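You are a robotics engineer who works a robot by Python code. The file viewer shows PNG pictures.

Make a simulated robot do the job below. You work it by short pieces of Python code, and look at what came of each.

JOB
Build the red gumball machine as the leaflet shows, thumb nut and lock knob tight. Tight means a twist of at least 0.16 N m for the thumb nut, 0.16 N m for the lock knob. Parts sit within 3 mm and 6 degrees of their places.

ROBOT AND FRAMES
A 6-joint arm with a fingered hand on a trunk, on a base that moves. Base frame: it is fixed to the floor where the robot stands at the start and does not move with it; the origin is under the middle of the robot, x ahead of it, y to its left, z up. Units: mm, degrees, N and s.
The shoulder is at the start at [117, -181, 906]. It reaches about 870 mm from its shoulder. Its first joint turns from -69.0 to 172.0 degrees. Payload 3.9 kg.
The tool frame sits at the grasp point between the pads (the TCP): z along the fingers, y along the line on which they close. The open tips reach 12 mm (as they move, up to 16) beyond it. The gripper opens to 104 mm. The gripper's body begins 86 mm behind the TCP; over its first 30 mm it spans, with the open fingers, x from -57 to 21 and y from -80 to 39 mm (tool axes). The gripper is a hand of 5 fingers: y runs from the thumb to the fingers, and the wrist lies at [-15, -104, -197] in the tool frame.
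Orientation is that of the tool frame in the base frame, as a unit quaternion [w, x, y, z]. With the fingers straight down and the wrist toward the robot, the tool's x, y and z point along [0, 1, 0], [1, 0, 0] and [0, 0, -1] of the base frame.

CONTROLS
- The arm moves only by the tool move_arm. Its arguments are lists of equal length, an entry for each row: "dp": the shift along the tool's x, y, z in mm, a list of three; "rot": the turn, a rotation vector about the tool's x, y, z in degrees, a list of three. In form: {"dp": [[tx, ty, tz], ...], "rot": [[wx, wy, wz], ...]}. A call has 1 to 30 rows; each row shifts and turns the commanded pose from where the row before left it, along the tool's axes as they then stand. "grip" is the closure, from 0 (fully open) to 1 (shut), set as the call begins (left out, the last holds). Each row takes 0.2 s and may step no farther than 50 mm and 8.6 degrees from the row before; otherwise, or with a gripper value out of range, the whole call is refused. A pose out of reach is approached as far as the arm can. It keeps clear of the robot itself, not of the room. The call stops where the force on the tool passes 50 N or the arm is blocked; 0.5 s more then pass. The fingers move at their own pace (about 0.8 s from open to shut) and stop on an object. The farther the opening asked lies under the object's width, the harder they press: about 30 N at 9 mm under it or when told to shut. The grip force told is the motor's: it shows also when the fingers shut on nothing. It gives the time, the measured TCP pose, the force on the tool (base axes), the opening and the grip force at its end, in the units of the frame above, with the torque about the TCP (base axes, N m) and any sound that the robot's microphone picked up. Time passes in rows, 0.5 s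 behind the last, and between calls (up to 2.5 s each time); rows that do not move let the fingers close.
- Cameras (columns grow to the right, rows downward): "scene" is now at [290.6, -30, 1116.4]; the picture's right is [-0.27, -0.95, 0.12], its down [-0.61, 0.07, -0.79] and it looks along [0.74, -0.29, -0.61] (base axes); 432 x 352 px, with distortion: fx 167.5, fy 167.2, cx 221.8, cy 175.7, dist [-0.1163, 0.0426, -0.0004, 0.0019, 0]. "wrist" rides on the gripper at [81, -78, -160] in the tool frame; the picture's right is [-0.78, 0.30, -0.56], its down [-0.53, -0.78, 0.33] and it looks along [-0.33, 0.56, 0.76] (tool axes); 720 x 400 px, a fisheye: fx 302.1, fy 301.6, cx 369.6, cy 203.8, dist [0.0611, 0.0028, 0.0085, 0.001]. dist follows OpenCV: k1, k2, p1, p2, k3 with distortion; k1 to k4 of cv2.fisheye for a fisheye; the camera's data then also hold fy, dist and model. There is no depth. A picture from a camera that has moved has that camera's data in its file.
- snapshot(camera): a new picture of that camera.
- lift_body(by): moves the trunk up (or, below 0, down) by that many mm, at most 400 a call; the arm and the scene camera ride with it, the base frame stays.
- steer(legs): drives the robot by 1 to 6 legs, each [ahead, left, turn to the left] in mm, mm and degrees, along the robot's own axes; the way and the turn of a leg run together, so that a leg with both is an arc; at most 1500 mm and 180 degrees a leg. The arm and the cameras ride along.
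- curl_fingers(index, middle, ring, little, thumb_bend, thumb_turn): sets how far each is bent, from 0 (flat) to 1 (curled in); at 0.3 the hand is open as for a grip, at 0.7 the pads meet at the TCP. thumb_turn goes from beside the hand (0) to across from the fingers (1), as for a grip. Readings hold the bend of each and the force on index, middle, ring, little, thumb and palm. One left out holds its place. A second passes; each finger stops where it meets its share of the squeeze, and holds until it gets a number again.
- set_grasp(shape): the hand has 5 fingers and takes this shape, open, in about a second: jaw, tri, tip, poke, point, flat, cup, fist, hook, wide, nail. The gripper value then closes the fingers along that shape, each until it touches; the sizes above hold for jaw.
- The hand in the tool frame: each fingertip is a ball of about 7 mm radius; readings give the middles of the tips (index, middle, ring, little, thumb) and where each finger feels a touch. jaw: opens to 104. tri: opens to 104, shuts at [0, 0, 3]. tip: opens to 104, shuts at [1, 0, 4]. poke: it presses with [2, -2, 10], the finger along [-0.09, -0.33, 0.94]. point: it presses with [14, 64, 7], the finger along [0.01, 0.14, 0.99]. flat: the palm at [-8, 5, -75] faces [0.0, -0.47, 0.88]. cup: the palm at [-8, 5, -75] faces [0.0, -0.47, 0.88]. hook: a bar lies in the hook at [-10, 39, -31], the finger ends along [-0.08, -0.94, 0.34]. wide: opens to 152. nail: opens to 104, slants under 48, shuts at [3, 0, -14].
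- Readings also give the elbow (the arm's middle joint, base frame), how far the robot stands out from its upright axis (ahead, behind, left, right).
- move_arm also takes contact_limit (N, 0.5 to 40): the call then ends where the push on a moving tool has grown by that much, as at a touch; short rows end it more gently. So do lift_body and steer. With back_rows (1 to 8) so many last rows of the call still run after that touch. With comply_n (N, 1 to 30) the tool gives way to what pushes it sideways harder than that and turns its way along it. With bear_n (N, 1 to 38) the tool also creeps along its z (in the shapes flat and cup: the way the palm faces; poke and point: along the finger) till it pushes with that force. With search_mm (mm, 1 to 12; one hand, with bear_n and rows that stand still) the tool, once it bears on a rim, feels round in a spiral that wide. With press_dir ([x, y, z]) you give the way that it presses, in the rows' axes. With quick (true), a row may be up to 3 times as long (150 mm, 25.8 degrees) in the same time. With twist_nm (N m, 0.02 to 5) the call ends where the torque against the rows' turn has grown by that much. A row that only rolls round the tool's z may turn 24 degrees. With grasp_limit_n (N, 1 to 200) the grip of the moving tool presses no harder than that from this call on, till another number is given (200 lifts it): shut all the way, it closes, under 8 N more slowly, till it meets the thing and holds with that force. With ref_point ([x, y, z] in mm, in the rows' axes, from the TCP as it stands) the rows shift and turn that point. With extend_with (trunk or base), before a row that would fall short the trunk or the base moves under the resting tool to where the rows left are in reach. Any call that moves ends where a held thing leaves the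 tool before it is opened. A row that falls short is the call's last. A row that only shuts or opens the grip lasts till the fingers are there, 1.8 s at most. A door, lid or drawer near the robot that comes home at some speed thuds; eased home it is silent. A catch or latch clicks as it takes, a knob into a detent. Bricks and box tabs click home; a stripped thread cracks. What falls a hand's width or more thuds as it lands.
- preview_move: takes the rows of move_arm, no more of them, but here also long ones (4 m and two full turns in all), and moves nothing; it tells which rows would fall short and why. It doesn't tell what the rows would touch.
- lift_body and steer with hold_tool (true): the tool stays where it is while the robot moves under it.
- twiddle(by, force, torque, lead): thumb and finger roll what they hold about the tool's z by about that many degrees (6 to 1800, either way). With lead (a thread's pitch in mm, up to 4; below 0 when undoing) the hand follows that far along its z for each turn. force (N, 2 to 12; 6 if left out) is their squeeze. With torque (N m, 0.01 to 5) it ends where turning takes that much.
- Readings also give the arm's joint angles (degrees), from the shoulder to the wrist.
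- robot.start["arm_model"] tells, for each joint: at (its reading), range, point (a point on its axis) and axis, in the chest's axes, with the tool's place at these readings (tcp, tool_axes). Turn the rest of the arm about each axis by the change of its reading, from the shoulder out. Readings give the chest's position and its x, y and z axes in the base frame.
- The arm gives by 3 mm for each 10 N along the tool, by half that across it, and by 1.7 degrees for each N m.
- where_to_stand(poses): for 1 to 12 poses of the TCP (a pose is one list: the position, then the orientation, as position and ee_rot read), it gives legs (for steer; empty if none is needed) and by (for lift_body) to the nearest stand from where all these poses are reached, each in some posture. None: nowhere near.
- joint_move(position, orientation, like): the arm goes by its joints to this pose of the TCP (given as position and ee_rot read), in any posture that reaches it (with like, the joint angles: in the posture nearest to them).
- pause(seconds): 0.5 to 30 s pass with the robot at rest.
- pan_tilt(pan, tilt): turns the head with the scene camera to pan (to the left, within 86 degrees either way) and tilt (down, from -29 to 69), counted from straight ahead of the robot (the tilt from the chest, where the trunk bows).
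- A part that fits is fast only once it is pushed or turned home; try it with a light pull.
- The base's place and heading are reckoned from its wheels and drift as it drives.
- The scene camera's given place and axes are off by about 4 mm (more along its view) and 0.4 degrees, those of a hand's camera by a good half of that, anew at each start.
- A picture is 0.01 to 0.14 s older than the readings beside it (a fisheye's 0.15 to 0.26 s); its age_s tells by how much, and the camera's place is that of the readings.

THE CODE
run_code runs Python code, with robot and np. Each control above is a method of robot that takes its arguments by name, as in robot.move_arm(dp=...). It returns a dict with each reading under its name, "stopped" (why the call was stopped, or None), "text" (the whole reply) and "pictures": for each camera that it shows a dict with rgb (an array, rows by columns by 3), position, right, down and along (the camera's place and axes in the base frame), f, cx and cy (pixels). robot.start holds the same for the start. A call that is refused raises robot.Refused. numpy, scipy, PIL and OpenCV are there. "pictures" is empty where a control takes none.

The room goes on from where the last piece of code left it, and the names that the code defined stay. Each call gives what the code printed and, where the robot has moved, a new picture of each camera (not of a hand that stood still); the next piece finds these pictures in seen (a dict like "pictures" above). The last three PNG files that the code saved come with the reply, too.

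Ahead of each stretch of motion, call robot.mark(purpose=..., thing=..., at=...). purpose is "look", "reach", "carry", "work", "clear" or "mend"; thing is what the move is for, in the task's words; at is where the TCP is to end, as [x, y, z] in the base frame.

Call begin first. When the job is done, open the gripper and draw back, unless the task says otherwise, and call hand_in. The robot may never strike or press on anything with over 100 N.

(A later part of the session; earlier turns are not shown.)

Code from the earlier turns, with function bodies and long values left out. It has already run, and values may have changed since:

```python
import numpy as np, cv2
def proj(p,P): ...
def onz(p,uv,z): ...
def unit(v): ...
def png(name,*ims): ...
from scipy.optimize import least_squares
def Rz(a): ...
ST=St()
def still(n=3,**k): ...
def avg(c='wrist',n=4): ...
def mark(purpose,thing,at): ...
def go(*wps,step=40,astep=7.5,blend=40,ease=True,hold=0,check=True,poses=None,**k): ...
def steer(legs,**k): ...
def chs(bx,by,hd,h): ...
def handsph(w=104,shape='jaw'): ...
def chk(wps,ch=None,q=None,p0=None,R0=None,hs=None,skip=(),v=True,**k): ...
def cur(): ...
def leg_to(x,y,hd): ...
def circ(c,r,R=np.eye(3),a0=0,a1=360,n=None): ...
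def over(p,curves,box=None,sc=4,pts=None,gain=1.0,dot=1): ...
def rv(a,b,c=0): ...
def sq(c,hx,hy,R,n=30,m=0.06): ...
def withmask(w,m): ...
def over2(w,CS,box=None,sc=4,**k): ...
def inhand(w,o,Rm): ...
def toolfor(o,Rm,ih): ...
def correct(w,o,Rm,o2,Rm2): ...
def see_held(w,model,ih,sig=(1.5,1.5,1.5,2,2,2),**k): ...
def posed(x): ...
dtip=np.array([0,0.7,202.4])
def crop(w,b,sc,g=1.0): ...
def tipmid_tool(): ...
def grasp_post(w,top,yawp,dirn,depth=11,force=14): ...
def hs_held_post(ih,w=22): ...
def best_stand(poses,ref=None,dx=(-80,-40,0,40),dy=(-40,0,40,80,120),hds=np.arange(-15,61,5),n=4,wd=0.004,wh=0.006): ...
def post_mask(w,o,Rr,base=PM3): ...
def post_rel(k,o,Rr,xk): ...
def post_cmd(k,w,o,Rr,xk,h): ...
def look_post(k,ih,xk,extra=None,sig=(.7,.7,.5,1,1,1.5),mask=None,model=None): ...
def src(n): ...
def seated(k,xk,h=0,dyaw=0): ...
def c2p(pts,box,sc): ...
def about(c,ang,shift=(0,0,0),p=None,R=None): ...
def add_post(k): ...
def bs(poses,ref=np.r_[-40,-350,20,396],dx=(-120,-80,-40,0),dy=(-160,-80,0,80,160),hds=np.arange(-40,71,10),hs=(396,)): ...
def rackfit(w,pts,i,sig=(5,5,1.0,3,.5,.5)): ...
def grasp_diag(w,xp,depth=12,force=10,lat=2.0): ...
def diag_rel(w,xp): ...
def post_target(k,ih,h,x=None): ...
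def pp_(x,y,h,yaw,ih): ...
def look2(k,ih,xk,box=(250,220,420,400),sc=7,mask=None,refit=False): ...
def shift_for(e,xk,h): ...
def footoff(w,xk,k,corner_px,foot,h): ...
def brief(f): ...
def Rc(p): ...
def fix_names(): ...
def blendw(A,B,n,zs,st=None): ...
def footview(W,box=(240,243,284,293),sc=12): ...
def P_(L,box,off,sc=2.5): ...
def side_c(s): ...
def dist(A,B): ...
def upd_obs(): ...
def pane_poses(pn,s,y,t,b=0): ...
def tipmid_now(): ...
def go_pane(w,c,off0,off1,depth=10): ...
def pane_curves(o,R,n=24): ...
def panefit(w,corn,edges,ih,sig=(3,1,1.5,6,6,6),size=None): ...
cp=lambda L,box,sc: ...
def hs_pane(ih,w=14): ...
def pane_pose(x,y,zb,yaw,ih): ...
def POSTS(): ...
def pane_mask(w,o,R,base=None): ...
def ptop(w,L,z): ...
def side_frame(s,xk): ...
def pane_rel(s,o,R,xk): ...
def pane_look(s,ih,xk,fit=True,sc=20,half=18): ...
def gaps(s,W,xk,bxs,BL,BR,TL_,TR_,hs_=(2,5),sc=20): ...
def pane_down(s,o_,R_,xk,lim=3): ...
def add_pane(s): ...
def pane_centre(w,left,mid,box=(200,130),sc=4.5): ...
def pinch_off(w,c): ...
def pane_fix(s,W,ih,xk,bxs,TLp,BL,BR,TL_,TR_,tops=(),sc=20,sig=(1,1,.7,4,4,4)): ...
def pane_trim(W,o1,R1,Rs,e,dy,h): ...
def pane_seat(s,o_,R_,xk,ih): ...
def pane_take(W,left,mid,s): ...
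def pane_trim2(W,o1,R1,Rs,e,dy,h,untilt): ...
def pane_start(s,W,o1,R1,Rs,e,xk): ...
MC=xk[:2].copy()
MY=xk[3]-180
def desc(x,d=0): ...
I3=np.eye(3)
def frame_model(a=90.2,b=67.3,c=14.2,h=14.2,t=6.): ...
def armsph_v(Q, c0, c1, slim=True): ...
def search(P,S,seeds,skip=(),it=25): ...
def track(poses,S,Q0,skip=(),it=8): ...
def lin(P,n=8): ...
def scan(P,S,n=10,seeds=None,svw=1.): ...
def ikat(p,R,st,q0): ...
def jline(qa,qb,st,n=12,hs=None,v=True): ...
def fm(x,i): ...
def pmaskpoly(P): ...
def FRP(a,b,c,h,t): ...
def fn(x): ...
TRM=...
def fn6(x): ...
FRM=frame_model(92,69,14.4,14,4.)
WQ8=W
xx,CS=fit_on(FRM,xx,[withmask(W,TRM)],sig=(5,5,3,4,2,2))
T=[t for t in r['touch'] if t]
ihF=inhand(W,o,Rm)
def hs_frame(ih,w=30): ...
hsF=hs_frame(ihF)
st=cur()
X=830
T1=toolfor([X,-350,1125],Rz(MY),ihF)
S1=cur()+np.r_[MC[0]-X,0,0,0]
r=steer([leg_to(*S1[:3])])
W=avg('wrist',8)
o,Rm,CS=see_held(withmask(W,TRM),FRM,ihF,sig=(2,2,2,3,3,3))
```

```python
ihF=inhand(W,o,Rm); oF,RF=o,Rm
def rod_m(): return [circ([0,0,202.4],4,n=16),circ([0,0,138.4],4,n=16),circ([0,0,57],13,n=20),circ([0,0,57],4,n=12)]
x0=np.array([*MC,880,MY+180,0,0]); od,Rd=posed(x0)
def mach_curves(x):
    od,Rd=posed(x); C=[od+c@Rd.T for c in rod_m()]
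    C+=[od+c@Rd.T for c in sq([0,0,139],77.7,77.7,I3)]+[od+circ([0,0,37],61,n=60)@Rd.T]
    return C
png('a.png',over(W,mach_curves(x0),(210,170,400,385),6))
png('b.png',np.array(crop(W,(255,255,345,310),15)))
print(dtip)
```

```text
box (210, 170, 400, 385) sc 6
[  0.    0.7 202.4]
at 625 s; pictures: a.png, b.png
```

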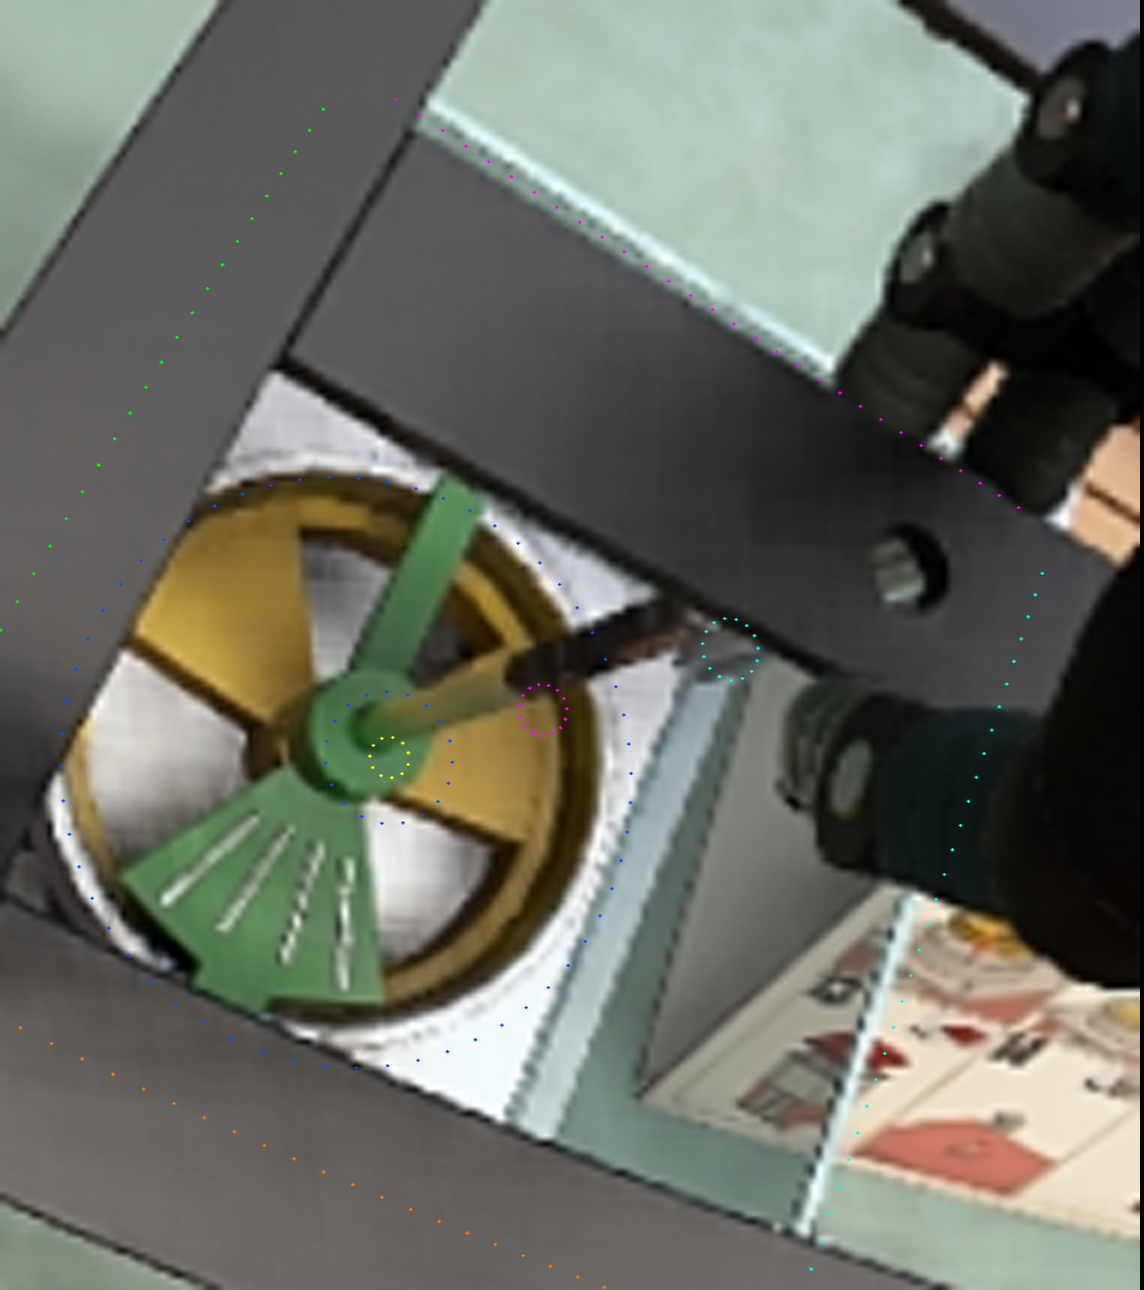

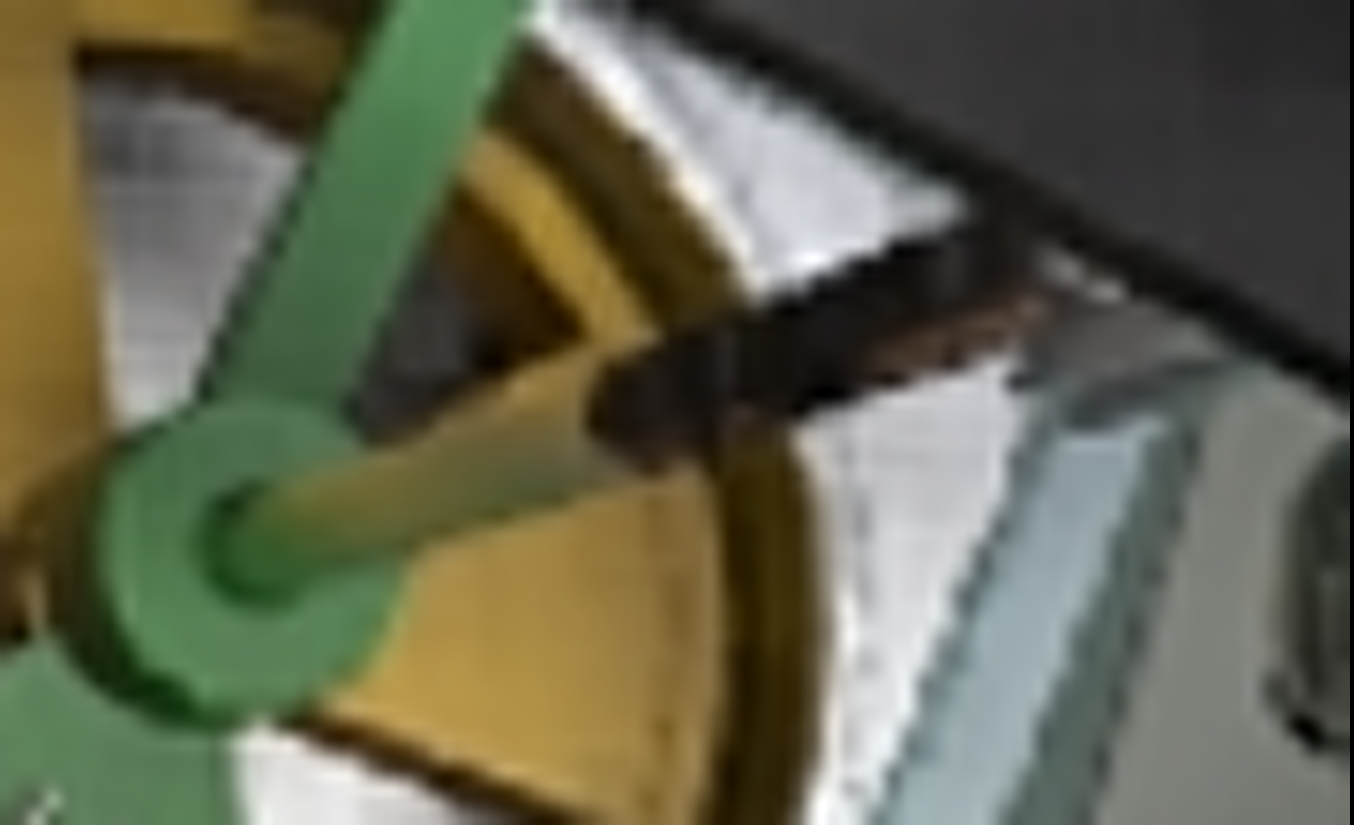

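```python
def linedist(w,A,B,uv):
    U=proj(w,np.linspace(A,B,80)); j=min(np.linalg.norm(U-uv,axis=1).argmin(),78); t=unit(U[j+1]-U[j]); return (uv[0]-U[j,0])*t[1]-(uv[1]-U[j,1])*t[0]
def fit_mach(w,x0,pts,lines,sig=(20,20,2,3,.3,.3)):
    def res(d):
        od,Rd=posed(x0+d); T=lambda v:od+Rd@Rz(180)@np.array(v,float); out=[]
        for v,uv,s in pts: out+=list((proj(w,T(v))[0]-uv)/s)
        for (A,B),L,s in lines: out+=[linedist(w,T(A),T(B),uv)/s for uv in L]
        return np.r_[out,d/np.array(sig)]
    s=least_squares(res,np.zeros(6)); print('mach',(x0+s.x).round(2),'res',s.fun[:-6].round(1)); return x0+s.x
b_=lambda L:cp(L,(255,255),15); a_=lambda L:cp(L,(210,170),6)
xk=fit_mach(W,x0,[((0,0,57),b_([(257,552)])[0],.5),((0,-.5,138.4),b_([(645,403)])[0],.5)],
  [(((0,-.5,138),(0,-.7,202)),b_([(930,306)]),.4),(((77.7,70,139),(77.7,-70,139)),a_([(440,110),(640,240),(825,367)]),1.2),(((70,-77.7,139),(-70,-77.7,139)),a_([(908,900),(855,1070),(803,1230)]),1.2)])
od,Rd=posed(xk); tip=od+Rd@dtip; print(tip,oF)
png('a.png',over(W,mach_curves(xk),(210,170,400,385),6))
```

```text
mach [ 567.95 -345.2   880.3   177.69    0.03    0.18] res [ 0.4 -0.6 -0.2  1.  -0.2  0.   0.1 -0.8 -0.1  0.2  0.3]
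[ 568.56 -346.02 1082.7 ] [ 566.12 -349.2  1125.95]
box (210, 170, 400, 385) sc 6
at 625 s; pictures: a.png
```

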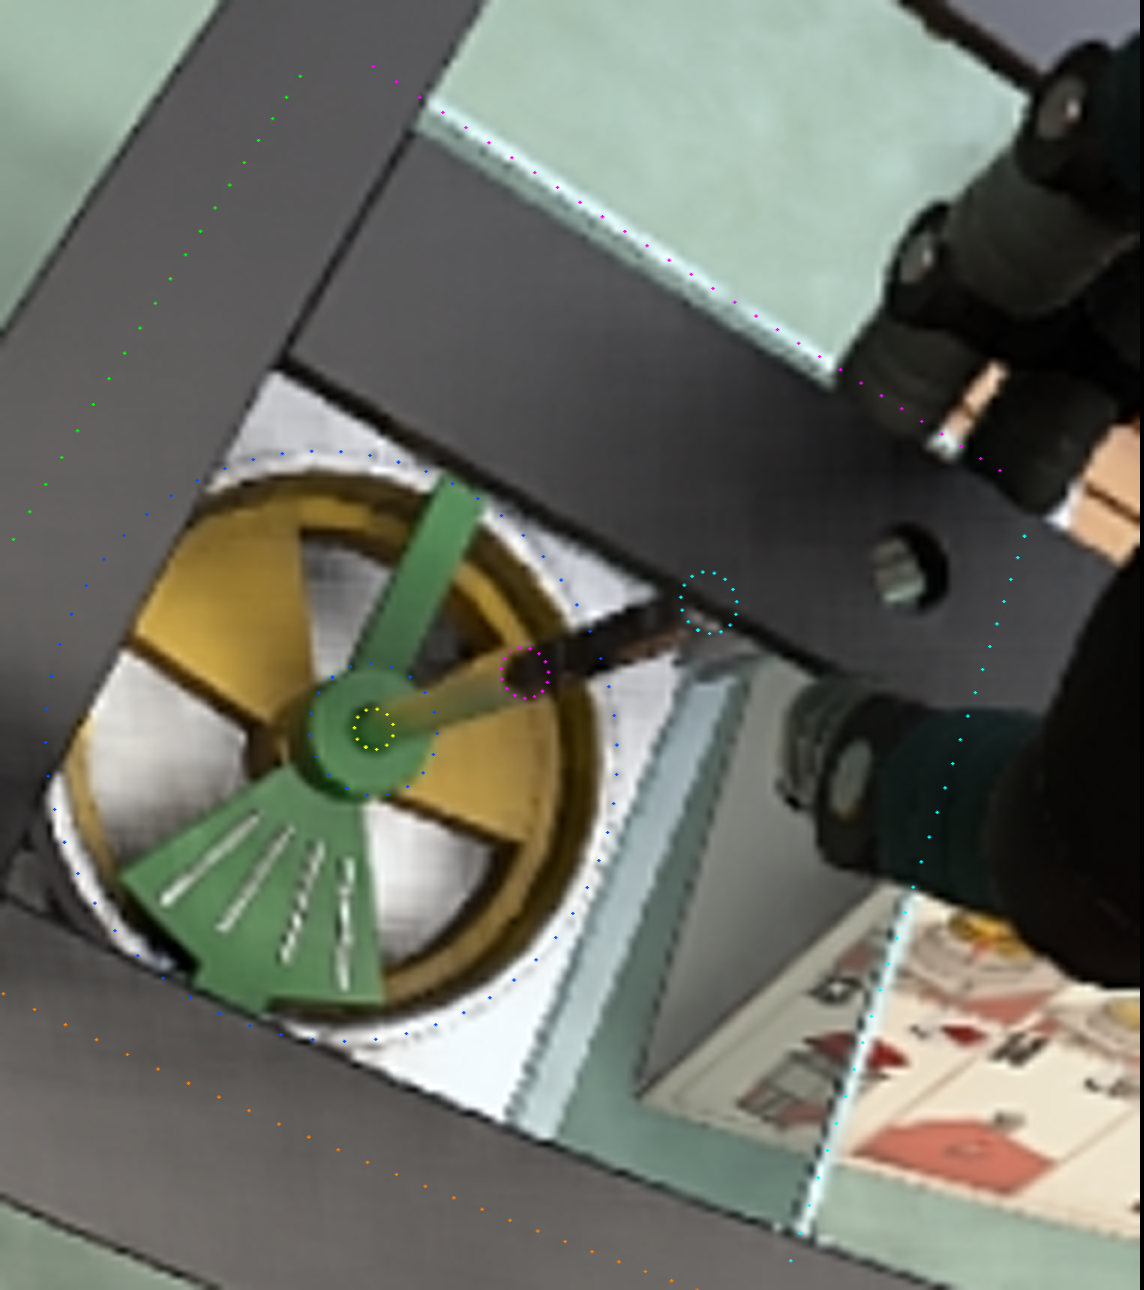

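```python
MC=xk[:2].copy(); MY=xk[3]-180; upd_obs(); [add_pane(s) for s in 'KLRF']
t=correct(W,oF,RF,tip+[0,0,7.5],Rz(MY)); print(t[0]-ST.p)
mark('carry','top frame',t[0])
r=go((t[0]+[0,0,14],t[1]),t,step=8,blend=4,contact_limit=2,hold=2)
W=avg('wrist',8); WQ12=W
o,Rm,CS=see_held(withmask(W,TRM),FRM,ihF,sig=(1,1,1,2,2,2))
png('a.png',over(W,mach_curves(xk)+[o+circ([0,0,0],4.9,n=16)@Rm.T],(210,170,400,385),6))
png('b.png',np.array(crop(W,(290,240,380,295),15)))
```

```text
[  2.45   3.15 -35.76]
t 627.7 stop None | p [ 568.9 -345.8 1092.5] err [-0.95 -0.35  1.36] rerr [-0.14  0.04  0.09] | F [0.0, 0.0, -2.7] M [0.01, -0.04, 0.04] | w 21.4 gf 9.8 [3.3, 5.0, 0.0, 0.1, 8.6, 0.1] | q [3.1, 129.2, 0.0, 111.7, 84.9, -70.2, 94.3]
   > mean force: [-0.14, 0.45, -1.48]
   > touch: [[9.2, 10.2, 3.8], [-8.4, 10.3, 4.4], -, -, [-1.1, -18.3, 3.5]]
   > joints allow a turn about the tool's z of: [30.0, -100.0]
x [ 0.05 -0.04 -0.15 -0.12 -0.02 -0.03] 
 sd [0.07 0.06 0.15 0.21 0.19 0.06] n [233] mad [0.2]
held [ 566.77 -346.81 1089.53] [-0.13 -0.19 -2.32]
box (210, 170, 400, 385) sc 6
at 628 s; pictures: scene, wrist, a.png, b.png
```

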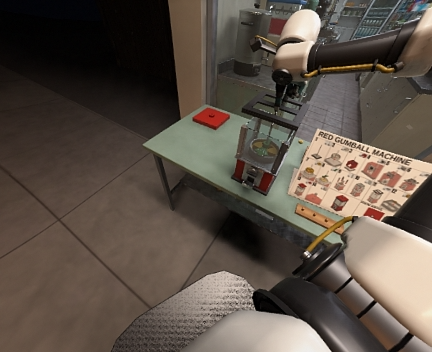

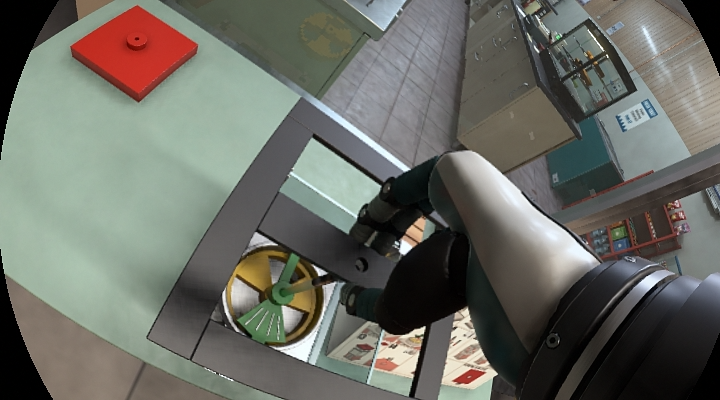

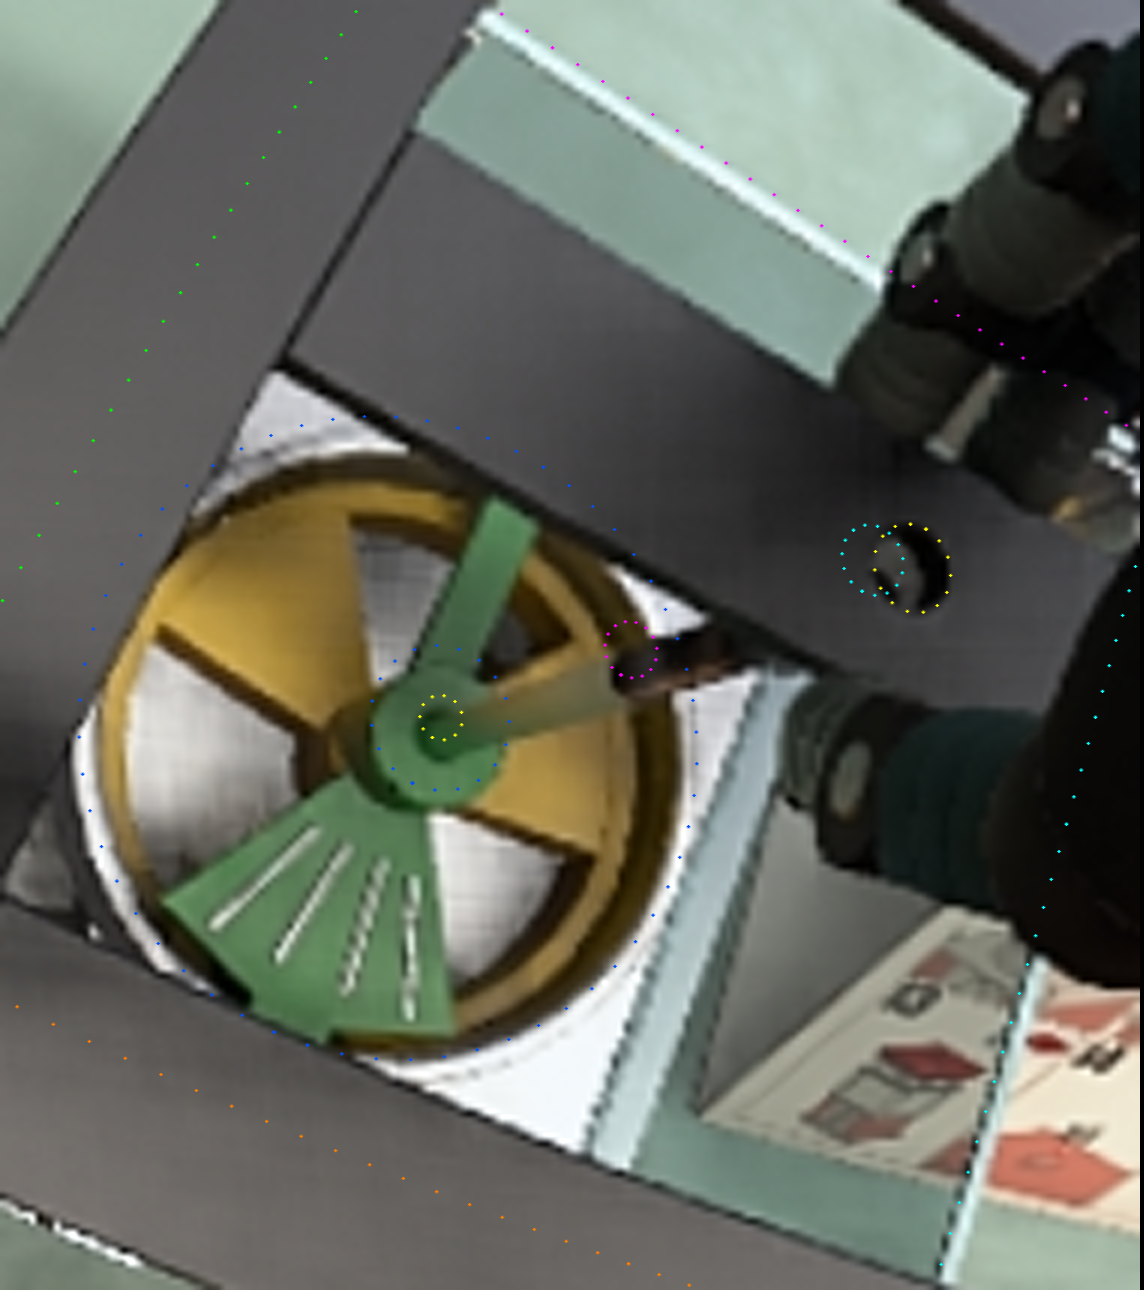

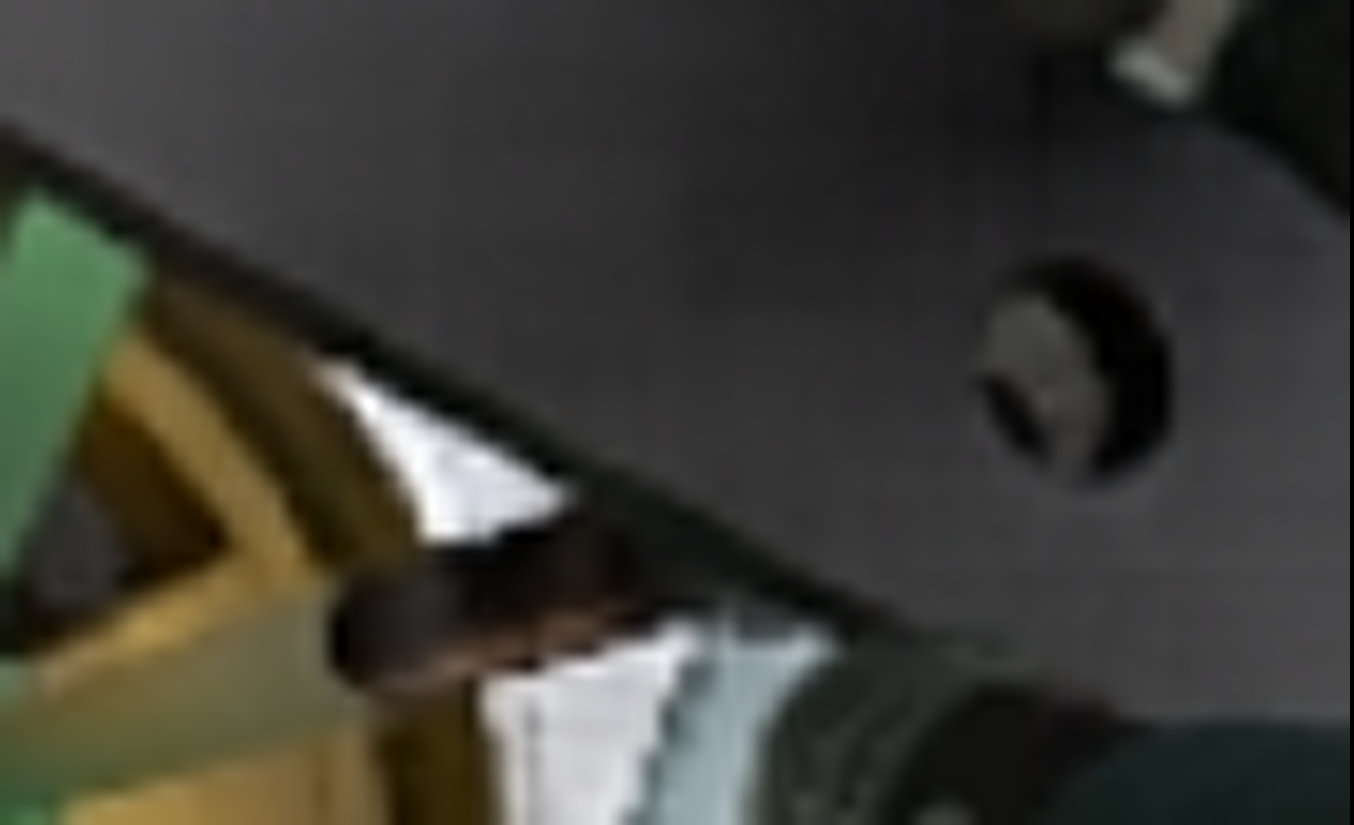

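```python
b_=lambda L:cp(L,(290,240),15)
xk2=fit_mach(W,xk,[((0,0,57),a_([(439,733)])[0],.5),((0,-.5,138.4),b_([(395,635)])[0],.5)],
  [(((0,-.5,138),(0,-.7,202)),b_([(545,593)]),.4),(((77.7,70,139),(77.7,-70,139)),a_([(500,25),(690,152),(870,275)]),1.2),(((70,-77.7,139),(-70,-77.7,139)),a_([(1035,970),(995,1110),(950,1270)]),1.2)])
od,Rd=posed(xk2); tip2=od+Rd@dtip; print(tip2,o)
png('b.png',over(W,[tip2+circ([0,0,0],3.8,n=24),o+circ([0,0,0],4.9,n=24)@Rm.T,o+circ([0,0,-4],4.9,n=24)@Rm.T,od+circ([0,-.5,138.4],3.8,n=24)],(290,240,380,295),15))
```

```text
mach [ 564.96 -345.96  881.16  177.45    0.27    0.08] res [ 0.7  0.6 -0.2  0.3 -0.6  0.2  0.2 -0.2 -0.  -0.   0.3]
[ 565.2  -347.63 1083.56] [ 566.77 -346.81 1089.53]
box (290, 240, 380, 295) sc 15
at 628 s; pictures: b.png
```

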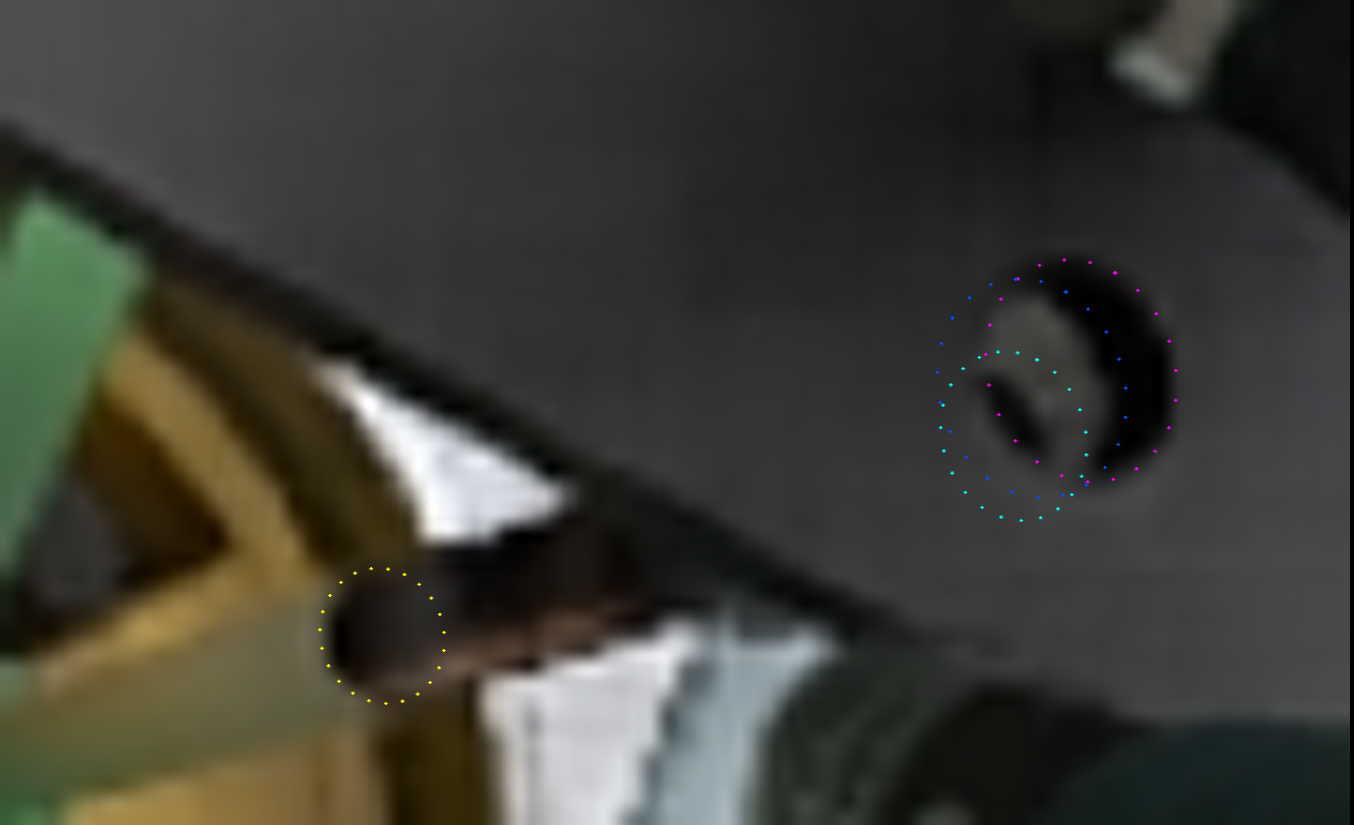

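```python
for z in (1080,1081.5,1083): print(z,onz(W,b_([(968,462)]),z))
print(onz(W,b_([(395,635)]),1018.4),onz(W,a_([(439,733)]),937.))
```

```text
1080 [ 564.59 -347.63 1080.  ]
1081.5 [ 563.94 -346.88 1081.5 ]
1083 [ 563.3  -346.12 1083.  ]
[ 565.68 -347.6  1018.4 ] [ 565.43 -346.08  937.  ]
at 628 s; pictures: none, as the robot has not moved
```

```python
p0=ST.p.copy(); d=np.array([-2.3,-0.5,0])
mark('carry','top frame',p0+d+[0,0,-14])
r=go((p0+d+[0,0,-.3],ST.R),(p0+d+[0,0,-14],ST.R),step=2,blend=.3,contact_limit=2); print(ST.p-p0)
W=avg('wrist',8); WQ13=W
o,Rm,CS=see_held(withmask(W,TRM),FRM,ihF,sig=(1,1,1,2,2,2))
png('b.png',np.array(crop(W,(300,235,390,290),15)))
```

```text
t 629.9 stop None | p [ 566.6 -345.5 1078.9] err [-0.95  0.45  1.76] rerr [-0.14  0.04  0.09] | F [0.3, -1.5, -1.3] M [0.01, 0.03, -0.02] | w 21.1 gf 9.3 [3.4, 5.0, 0.1, 0.0, 8.8, 0.0] | q [2.7, 127.1, 0.0, 113.2, 82.3, -70.9, 96.1]
   > touch: [[9.0, 9.2, 3.5], [-8.5, 10.2, 4.3], -, -, [-0.7, -19.1, 2.3]]
   > joints allow a turn about the tool's z of: [30.0, -110.0]
[ -2.3  -0.5 -14. ]
x [ 0.4  -0.07 -0.27 -1.53  0.67 -0.23] 
 sd [0.07 0.06 0.15 0.19 0.18 0.06] n [225] mad [0.18]
held [ 565.5  -346.47 1075.45] [-1.55  0.5  -2.48]
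at 630 s; pictures: scene, wrist, b.png
```

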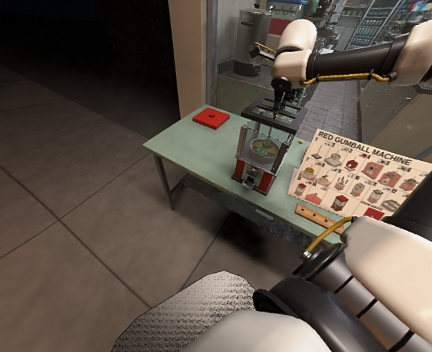

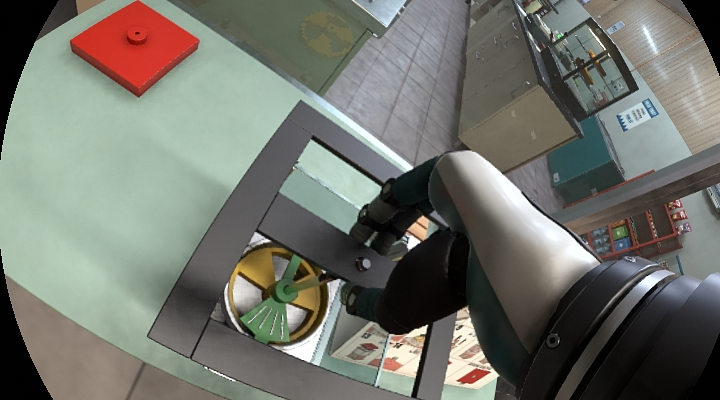

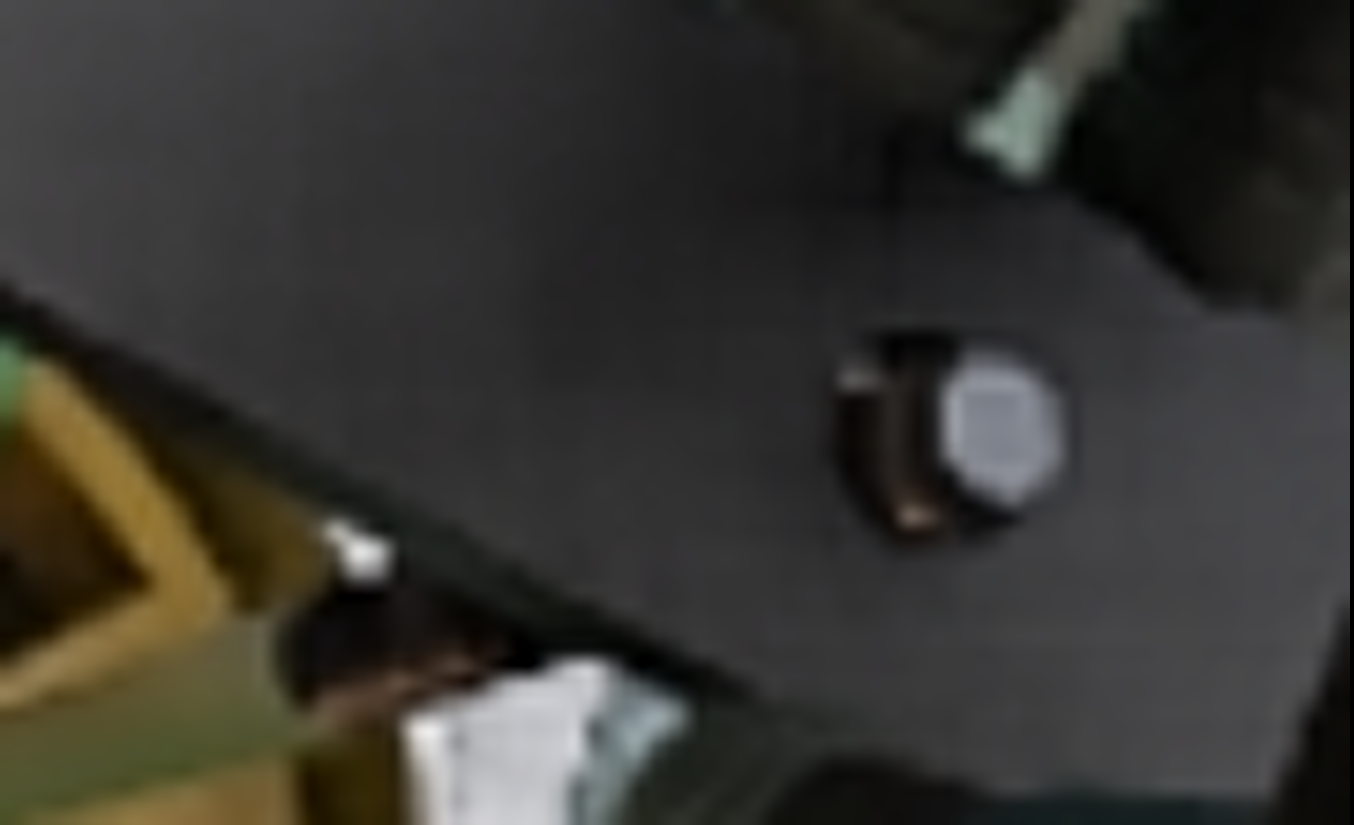

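```python
ihF=inhand(W,o,Rm); p0=ST.p.copy()
t=correct(W,o,Rm,o+[0,-0.6,-36],Rz(MY)@rv(-0.5,0.2))
mark('carry','top frame',t[0])
r=go(t,step=4,contact_limit=2,hold=2); print(ST.p-p0)
W=avg('wrist',8); WQ14=W
o,Rm,CS=see_held(withmask(W,TRM),FRM,ihF,sig=(1,1,1,2,2,2))
png('a.png',over(W,mach_curves(xk2),(130,60,500,400),3.6))
sc_=avg('scene',6); png('b.png',np.array(crop(sc_,(225,85,315,205),10)))
```

```text
t 632.5 stop None | p [ 567.7 -346.5 1042. ] err [0.17 0.09 0.84] rerr [-0.22 -0.13 -0.06] | F [-0.3, 0.2, -1.5] M [0.01, -0.01, -0.02] | w 21.1 gf 9.3 [3.4, 5.1, 0.1, 0.1, 8.9, 0.0] | q [1.9, 119.6, 0.0, 116.4, 73.7, -73.4, 100.0]
   > mean force: [-0.19, 0.0, -1.63]
   > touch: [[9.5, 9.1, 4.5], [-8.6, 9.9, 4.6], -, -, [-0.8, -18.1, 2.8]]
   > joints allow a turn about the tool's z of: [40.0, -30.0]
[ -0.02  -0.65 -35.97]
x [ 0.05  0.24 -0.14 -0.31 -0.06  0.1 ] 
 sd [0.08 0.06 0.14 0.18 0.17 0.06] n [225] mad [0.18]
held [ 565.7  -348.62 1038.28] [-0.95  0.03 -2.3 ]
box (130, 60, 500, 400) sc 3.6
at 633 s; pictures: scene, wrist, a.png, b.png
```

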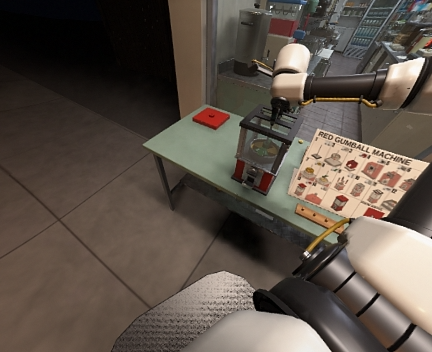

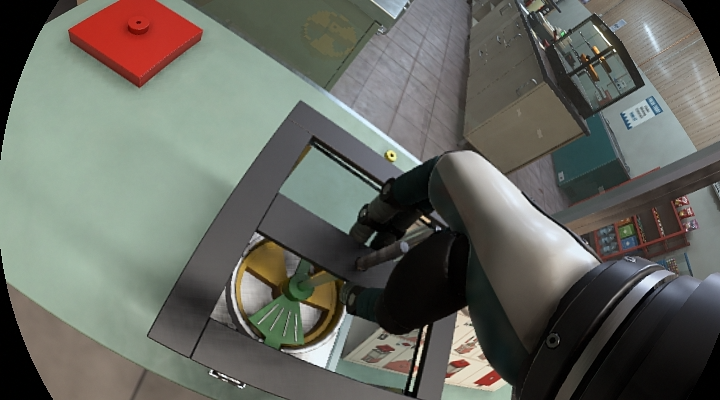

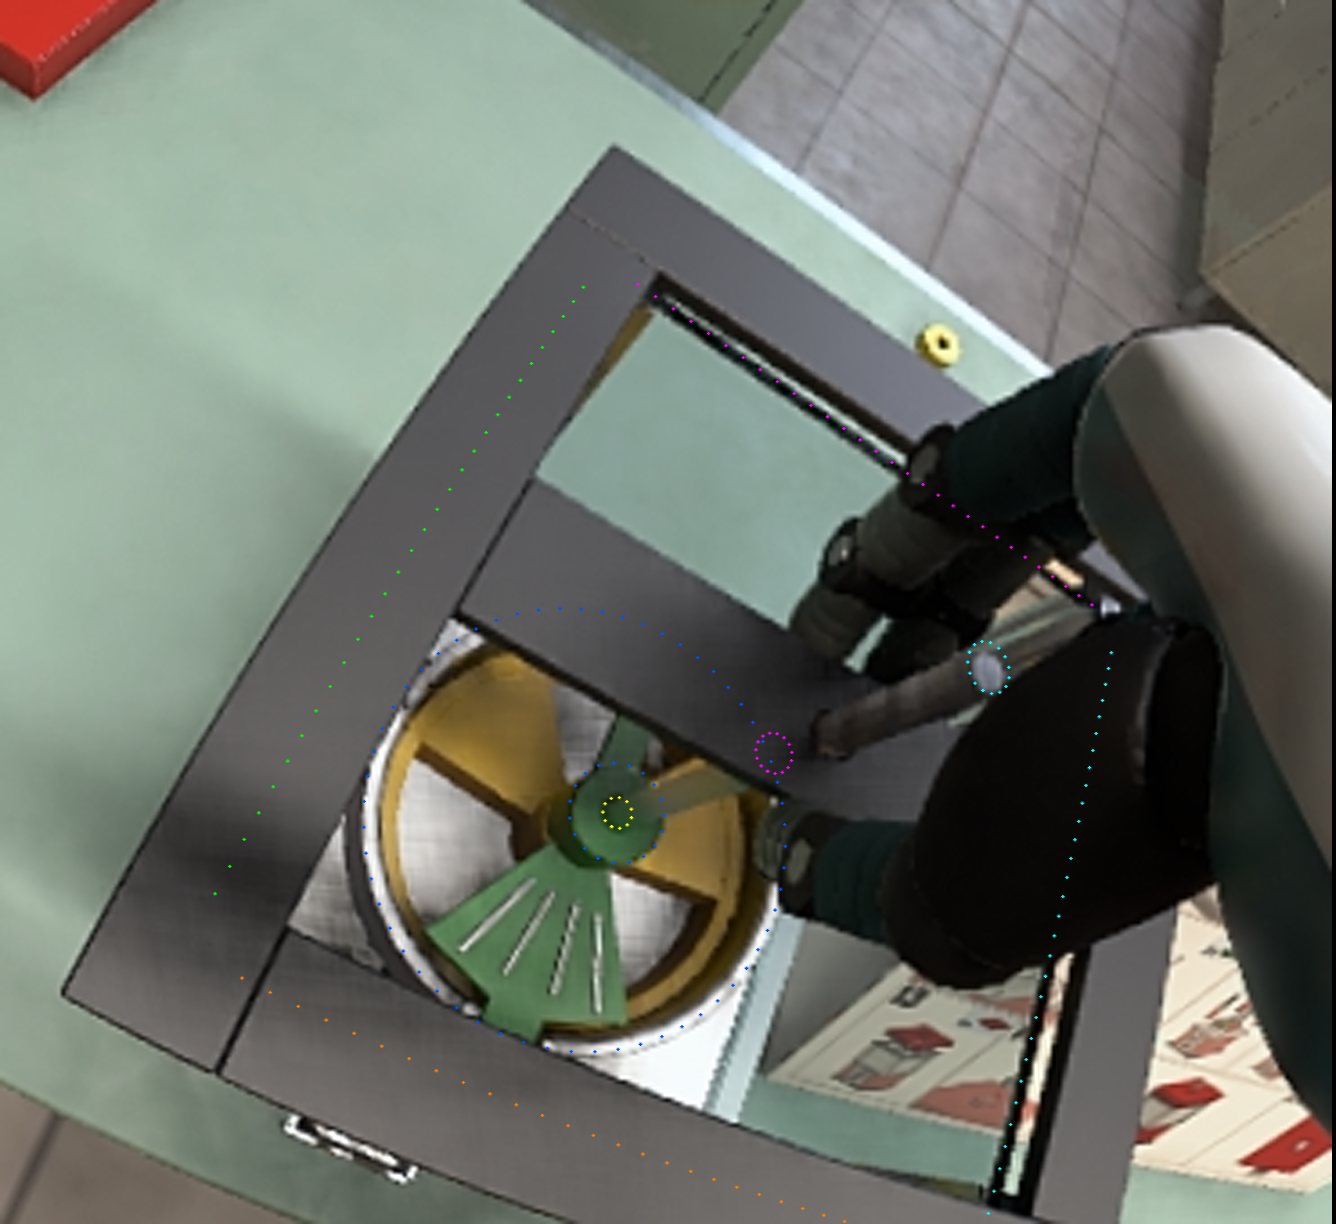

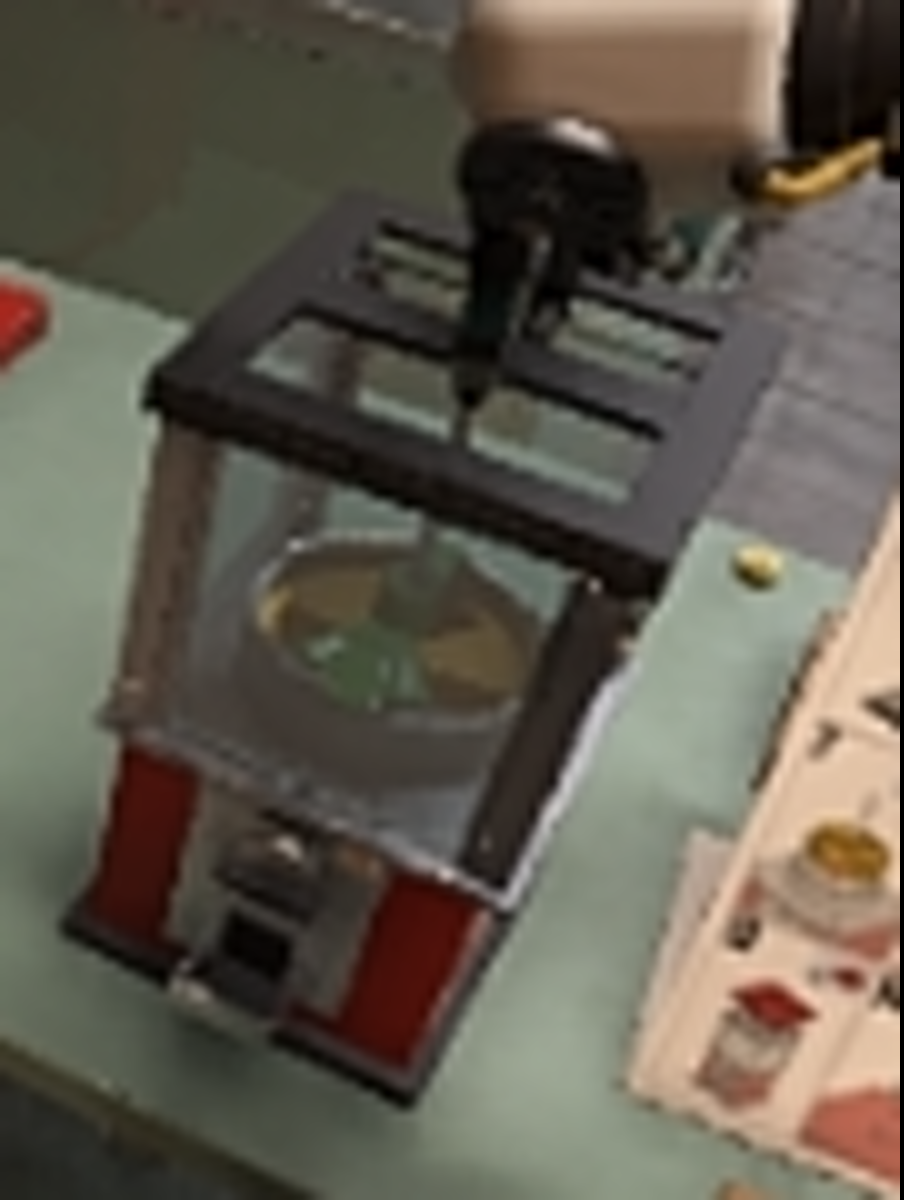

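```python
ihF=inhand(W,o,Rm); p0=ST.p.copy()
t=correct(W,o,Rm,o+[0,0.4,-18],Rz(-2.6)@rv(-0.2,0))
mark('carry','top frame',t[0]+[0,0,3])
r=go(t,step=2,contact_limit=2); print(ST.p-p0)
W=avg('wrist',8); WQ15=W
o,Rm,CS=see_held(withmask(W,TRM),FRM,ihF,sig=(2,2,2,3,3,3))
png('a.png',over(W,mach_curves(xk2),(130,60,500,400),3.6))
sc_=avg('scene',6); png('b.png',np.array(crop(sc_,(225,85,315,205),10)))
```

```text
t 635.1 stop stopped in row 10: the force on the tool changed by as much as was asked; the commanded pose now lies on the row's line, as far along as the tool got | p [ 566.5 -346.7 1026.2] err [-1.03 -0.45  3.03] rerr [-0.32  0.08  0.26] | F [0.9, 0.2, -0.5] M [-0.01, -0.01, 0.0] | w 21.1 gf 9.3 [3.7, 5.1, 0.0, 0.0, 8.9, 0.0] | q [1.4, 116.5, 0.0, 117.3, 70.4, -74.3, 101.2]
   > touch: [[9.1, 10.2, 3.9], [-8.9, 10.3, 4.2], -, -, [-1.2, -17.4, 2.8]]
   > joints allow a turn about the tool's z of: [50.0, -20.0]
   > stopped in row 10: the force on the tool changed by as much as was asked; the commanded pose now lies on the row's line, as far along as the tool got
[ -1.03  -0.11 -14.96]
x [ 0.12  0.03  0.24  0.49  0.34 -0.08] 
 sd [0.09 0.06 0.15 0.2  0.18 0.06] n [233] mad [0.2]
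held [ 565.46 -346.1  1023.73] [ 0.32  0.4  -2.38]
box (130, 60, 500, 400) sc 3.6
at 635 s; pictures: scene, wrist, a.png, b.png
```

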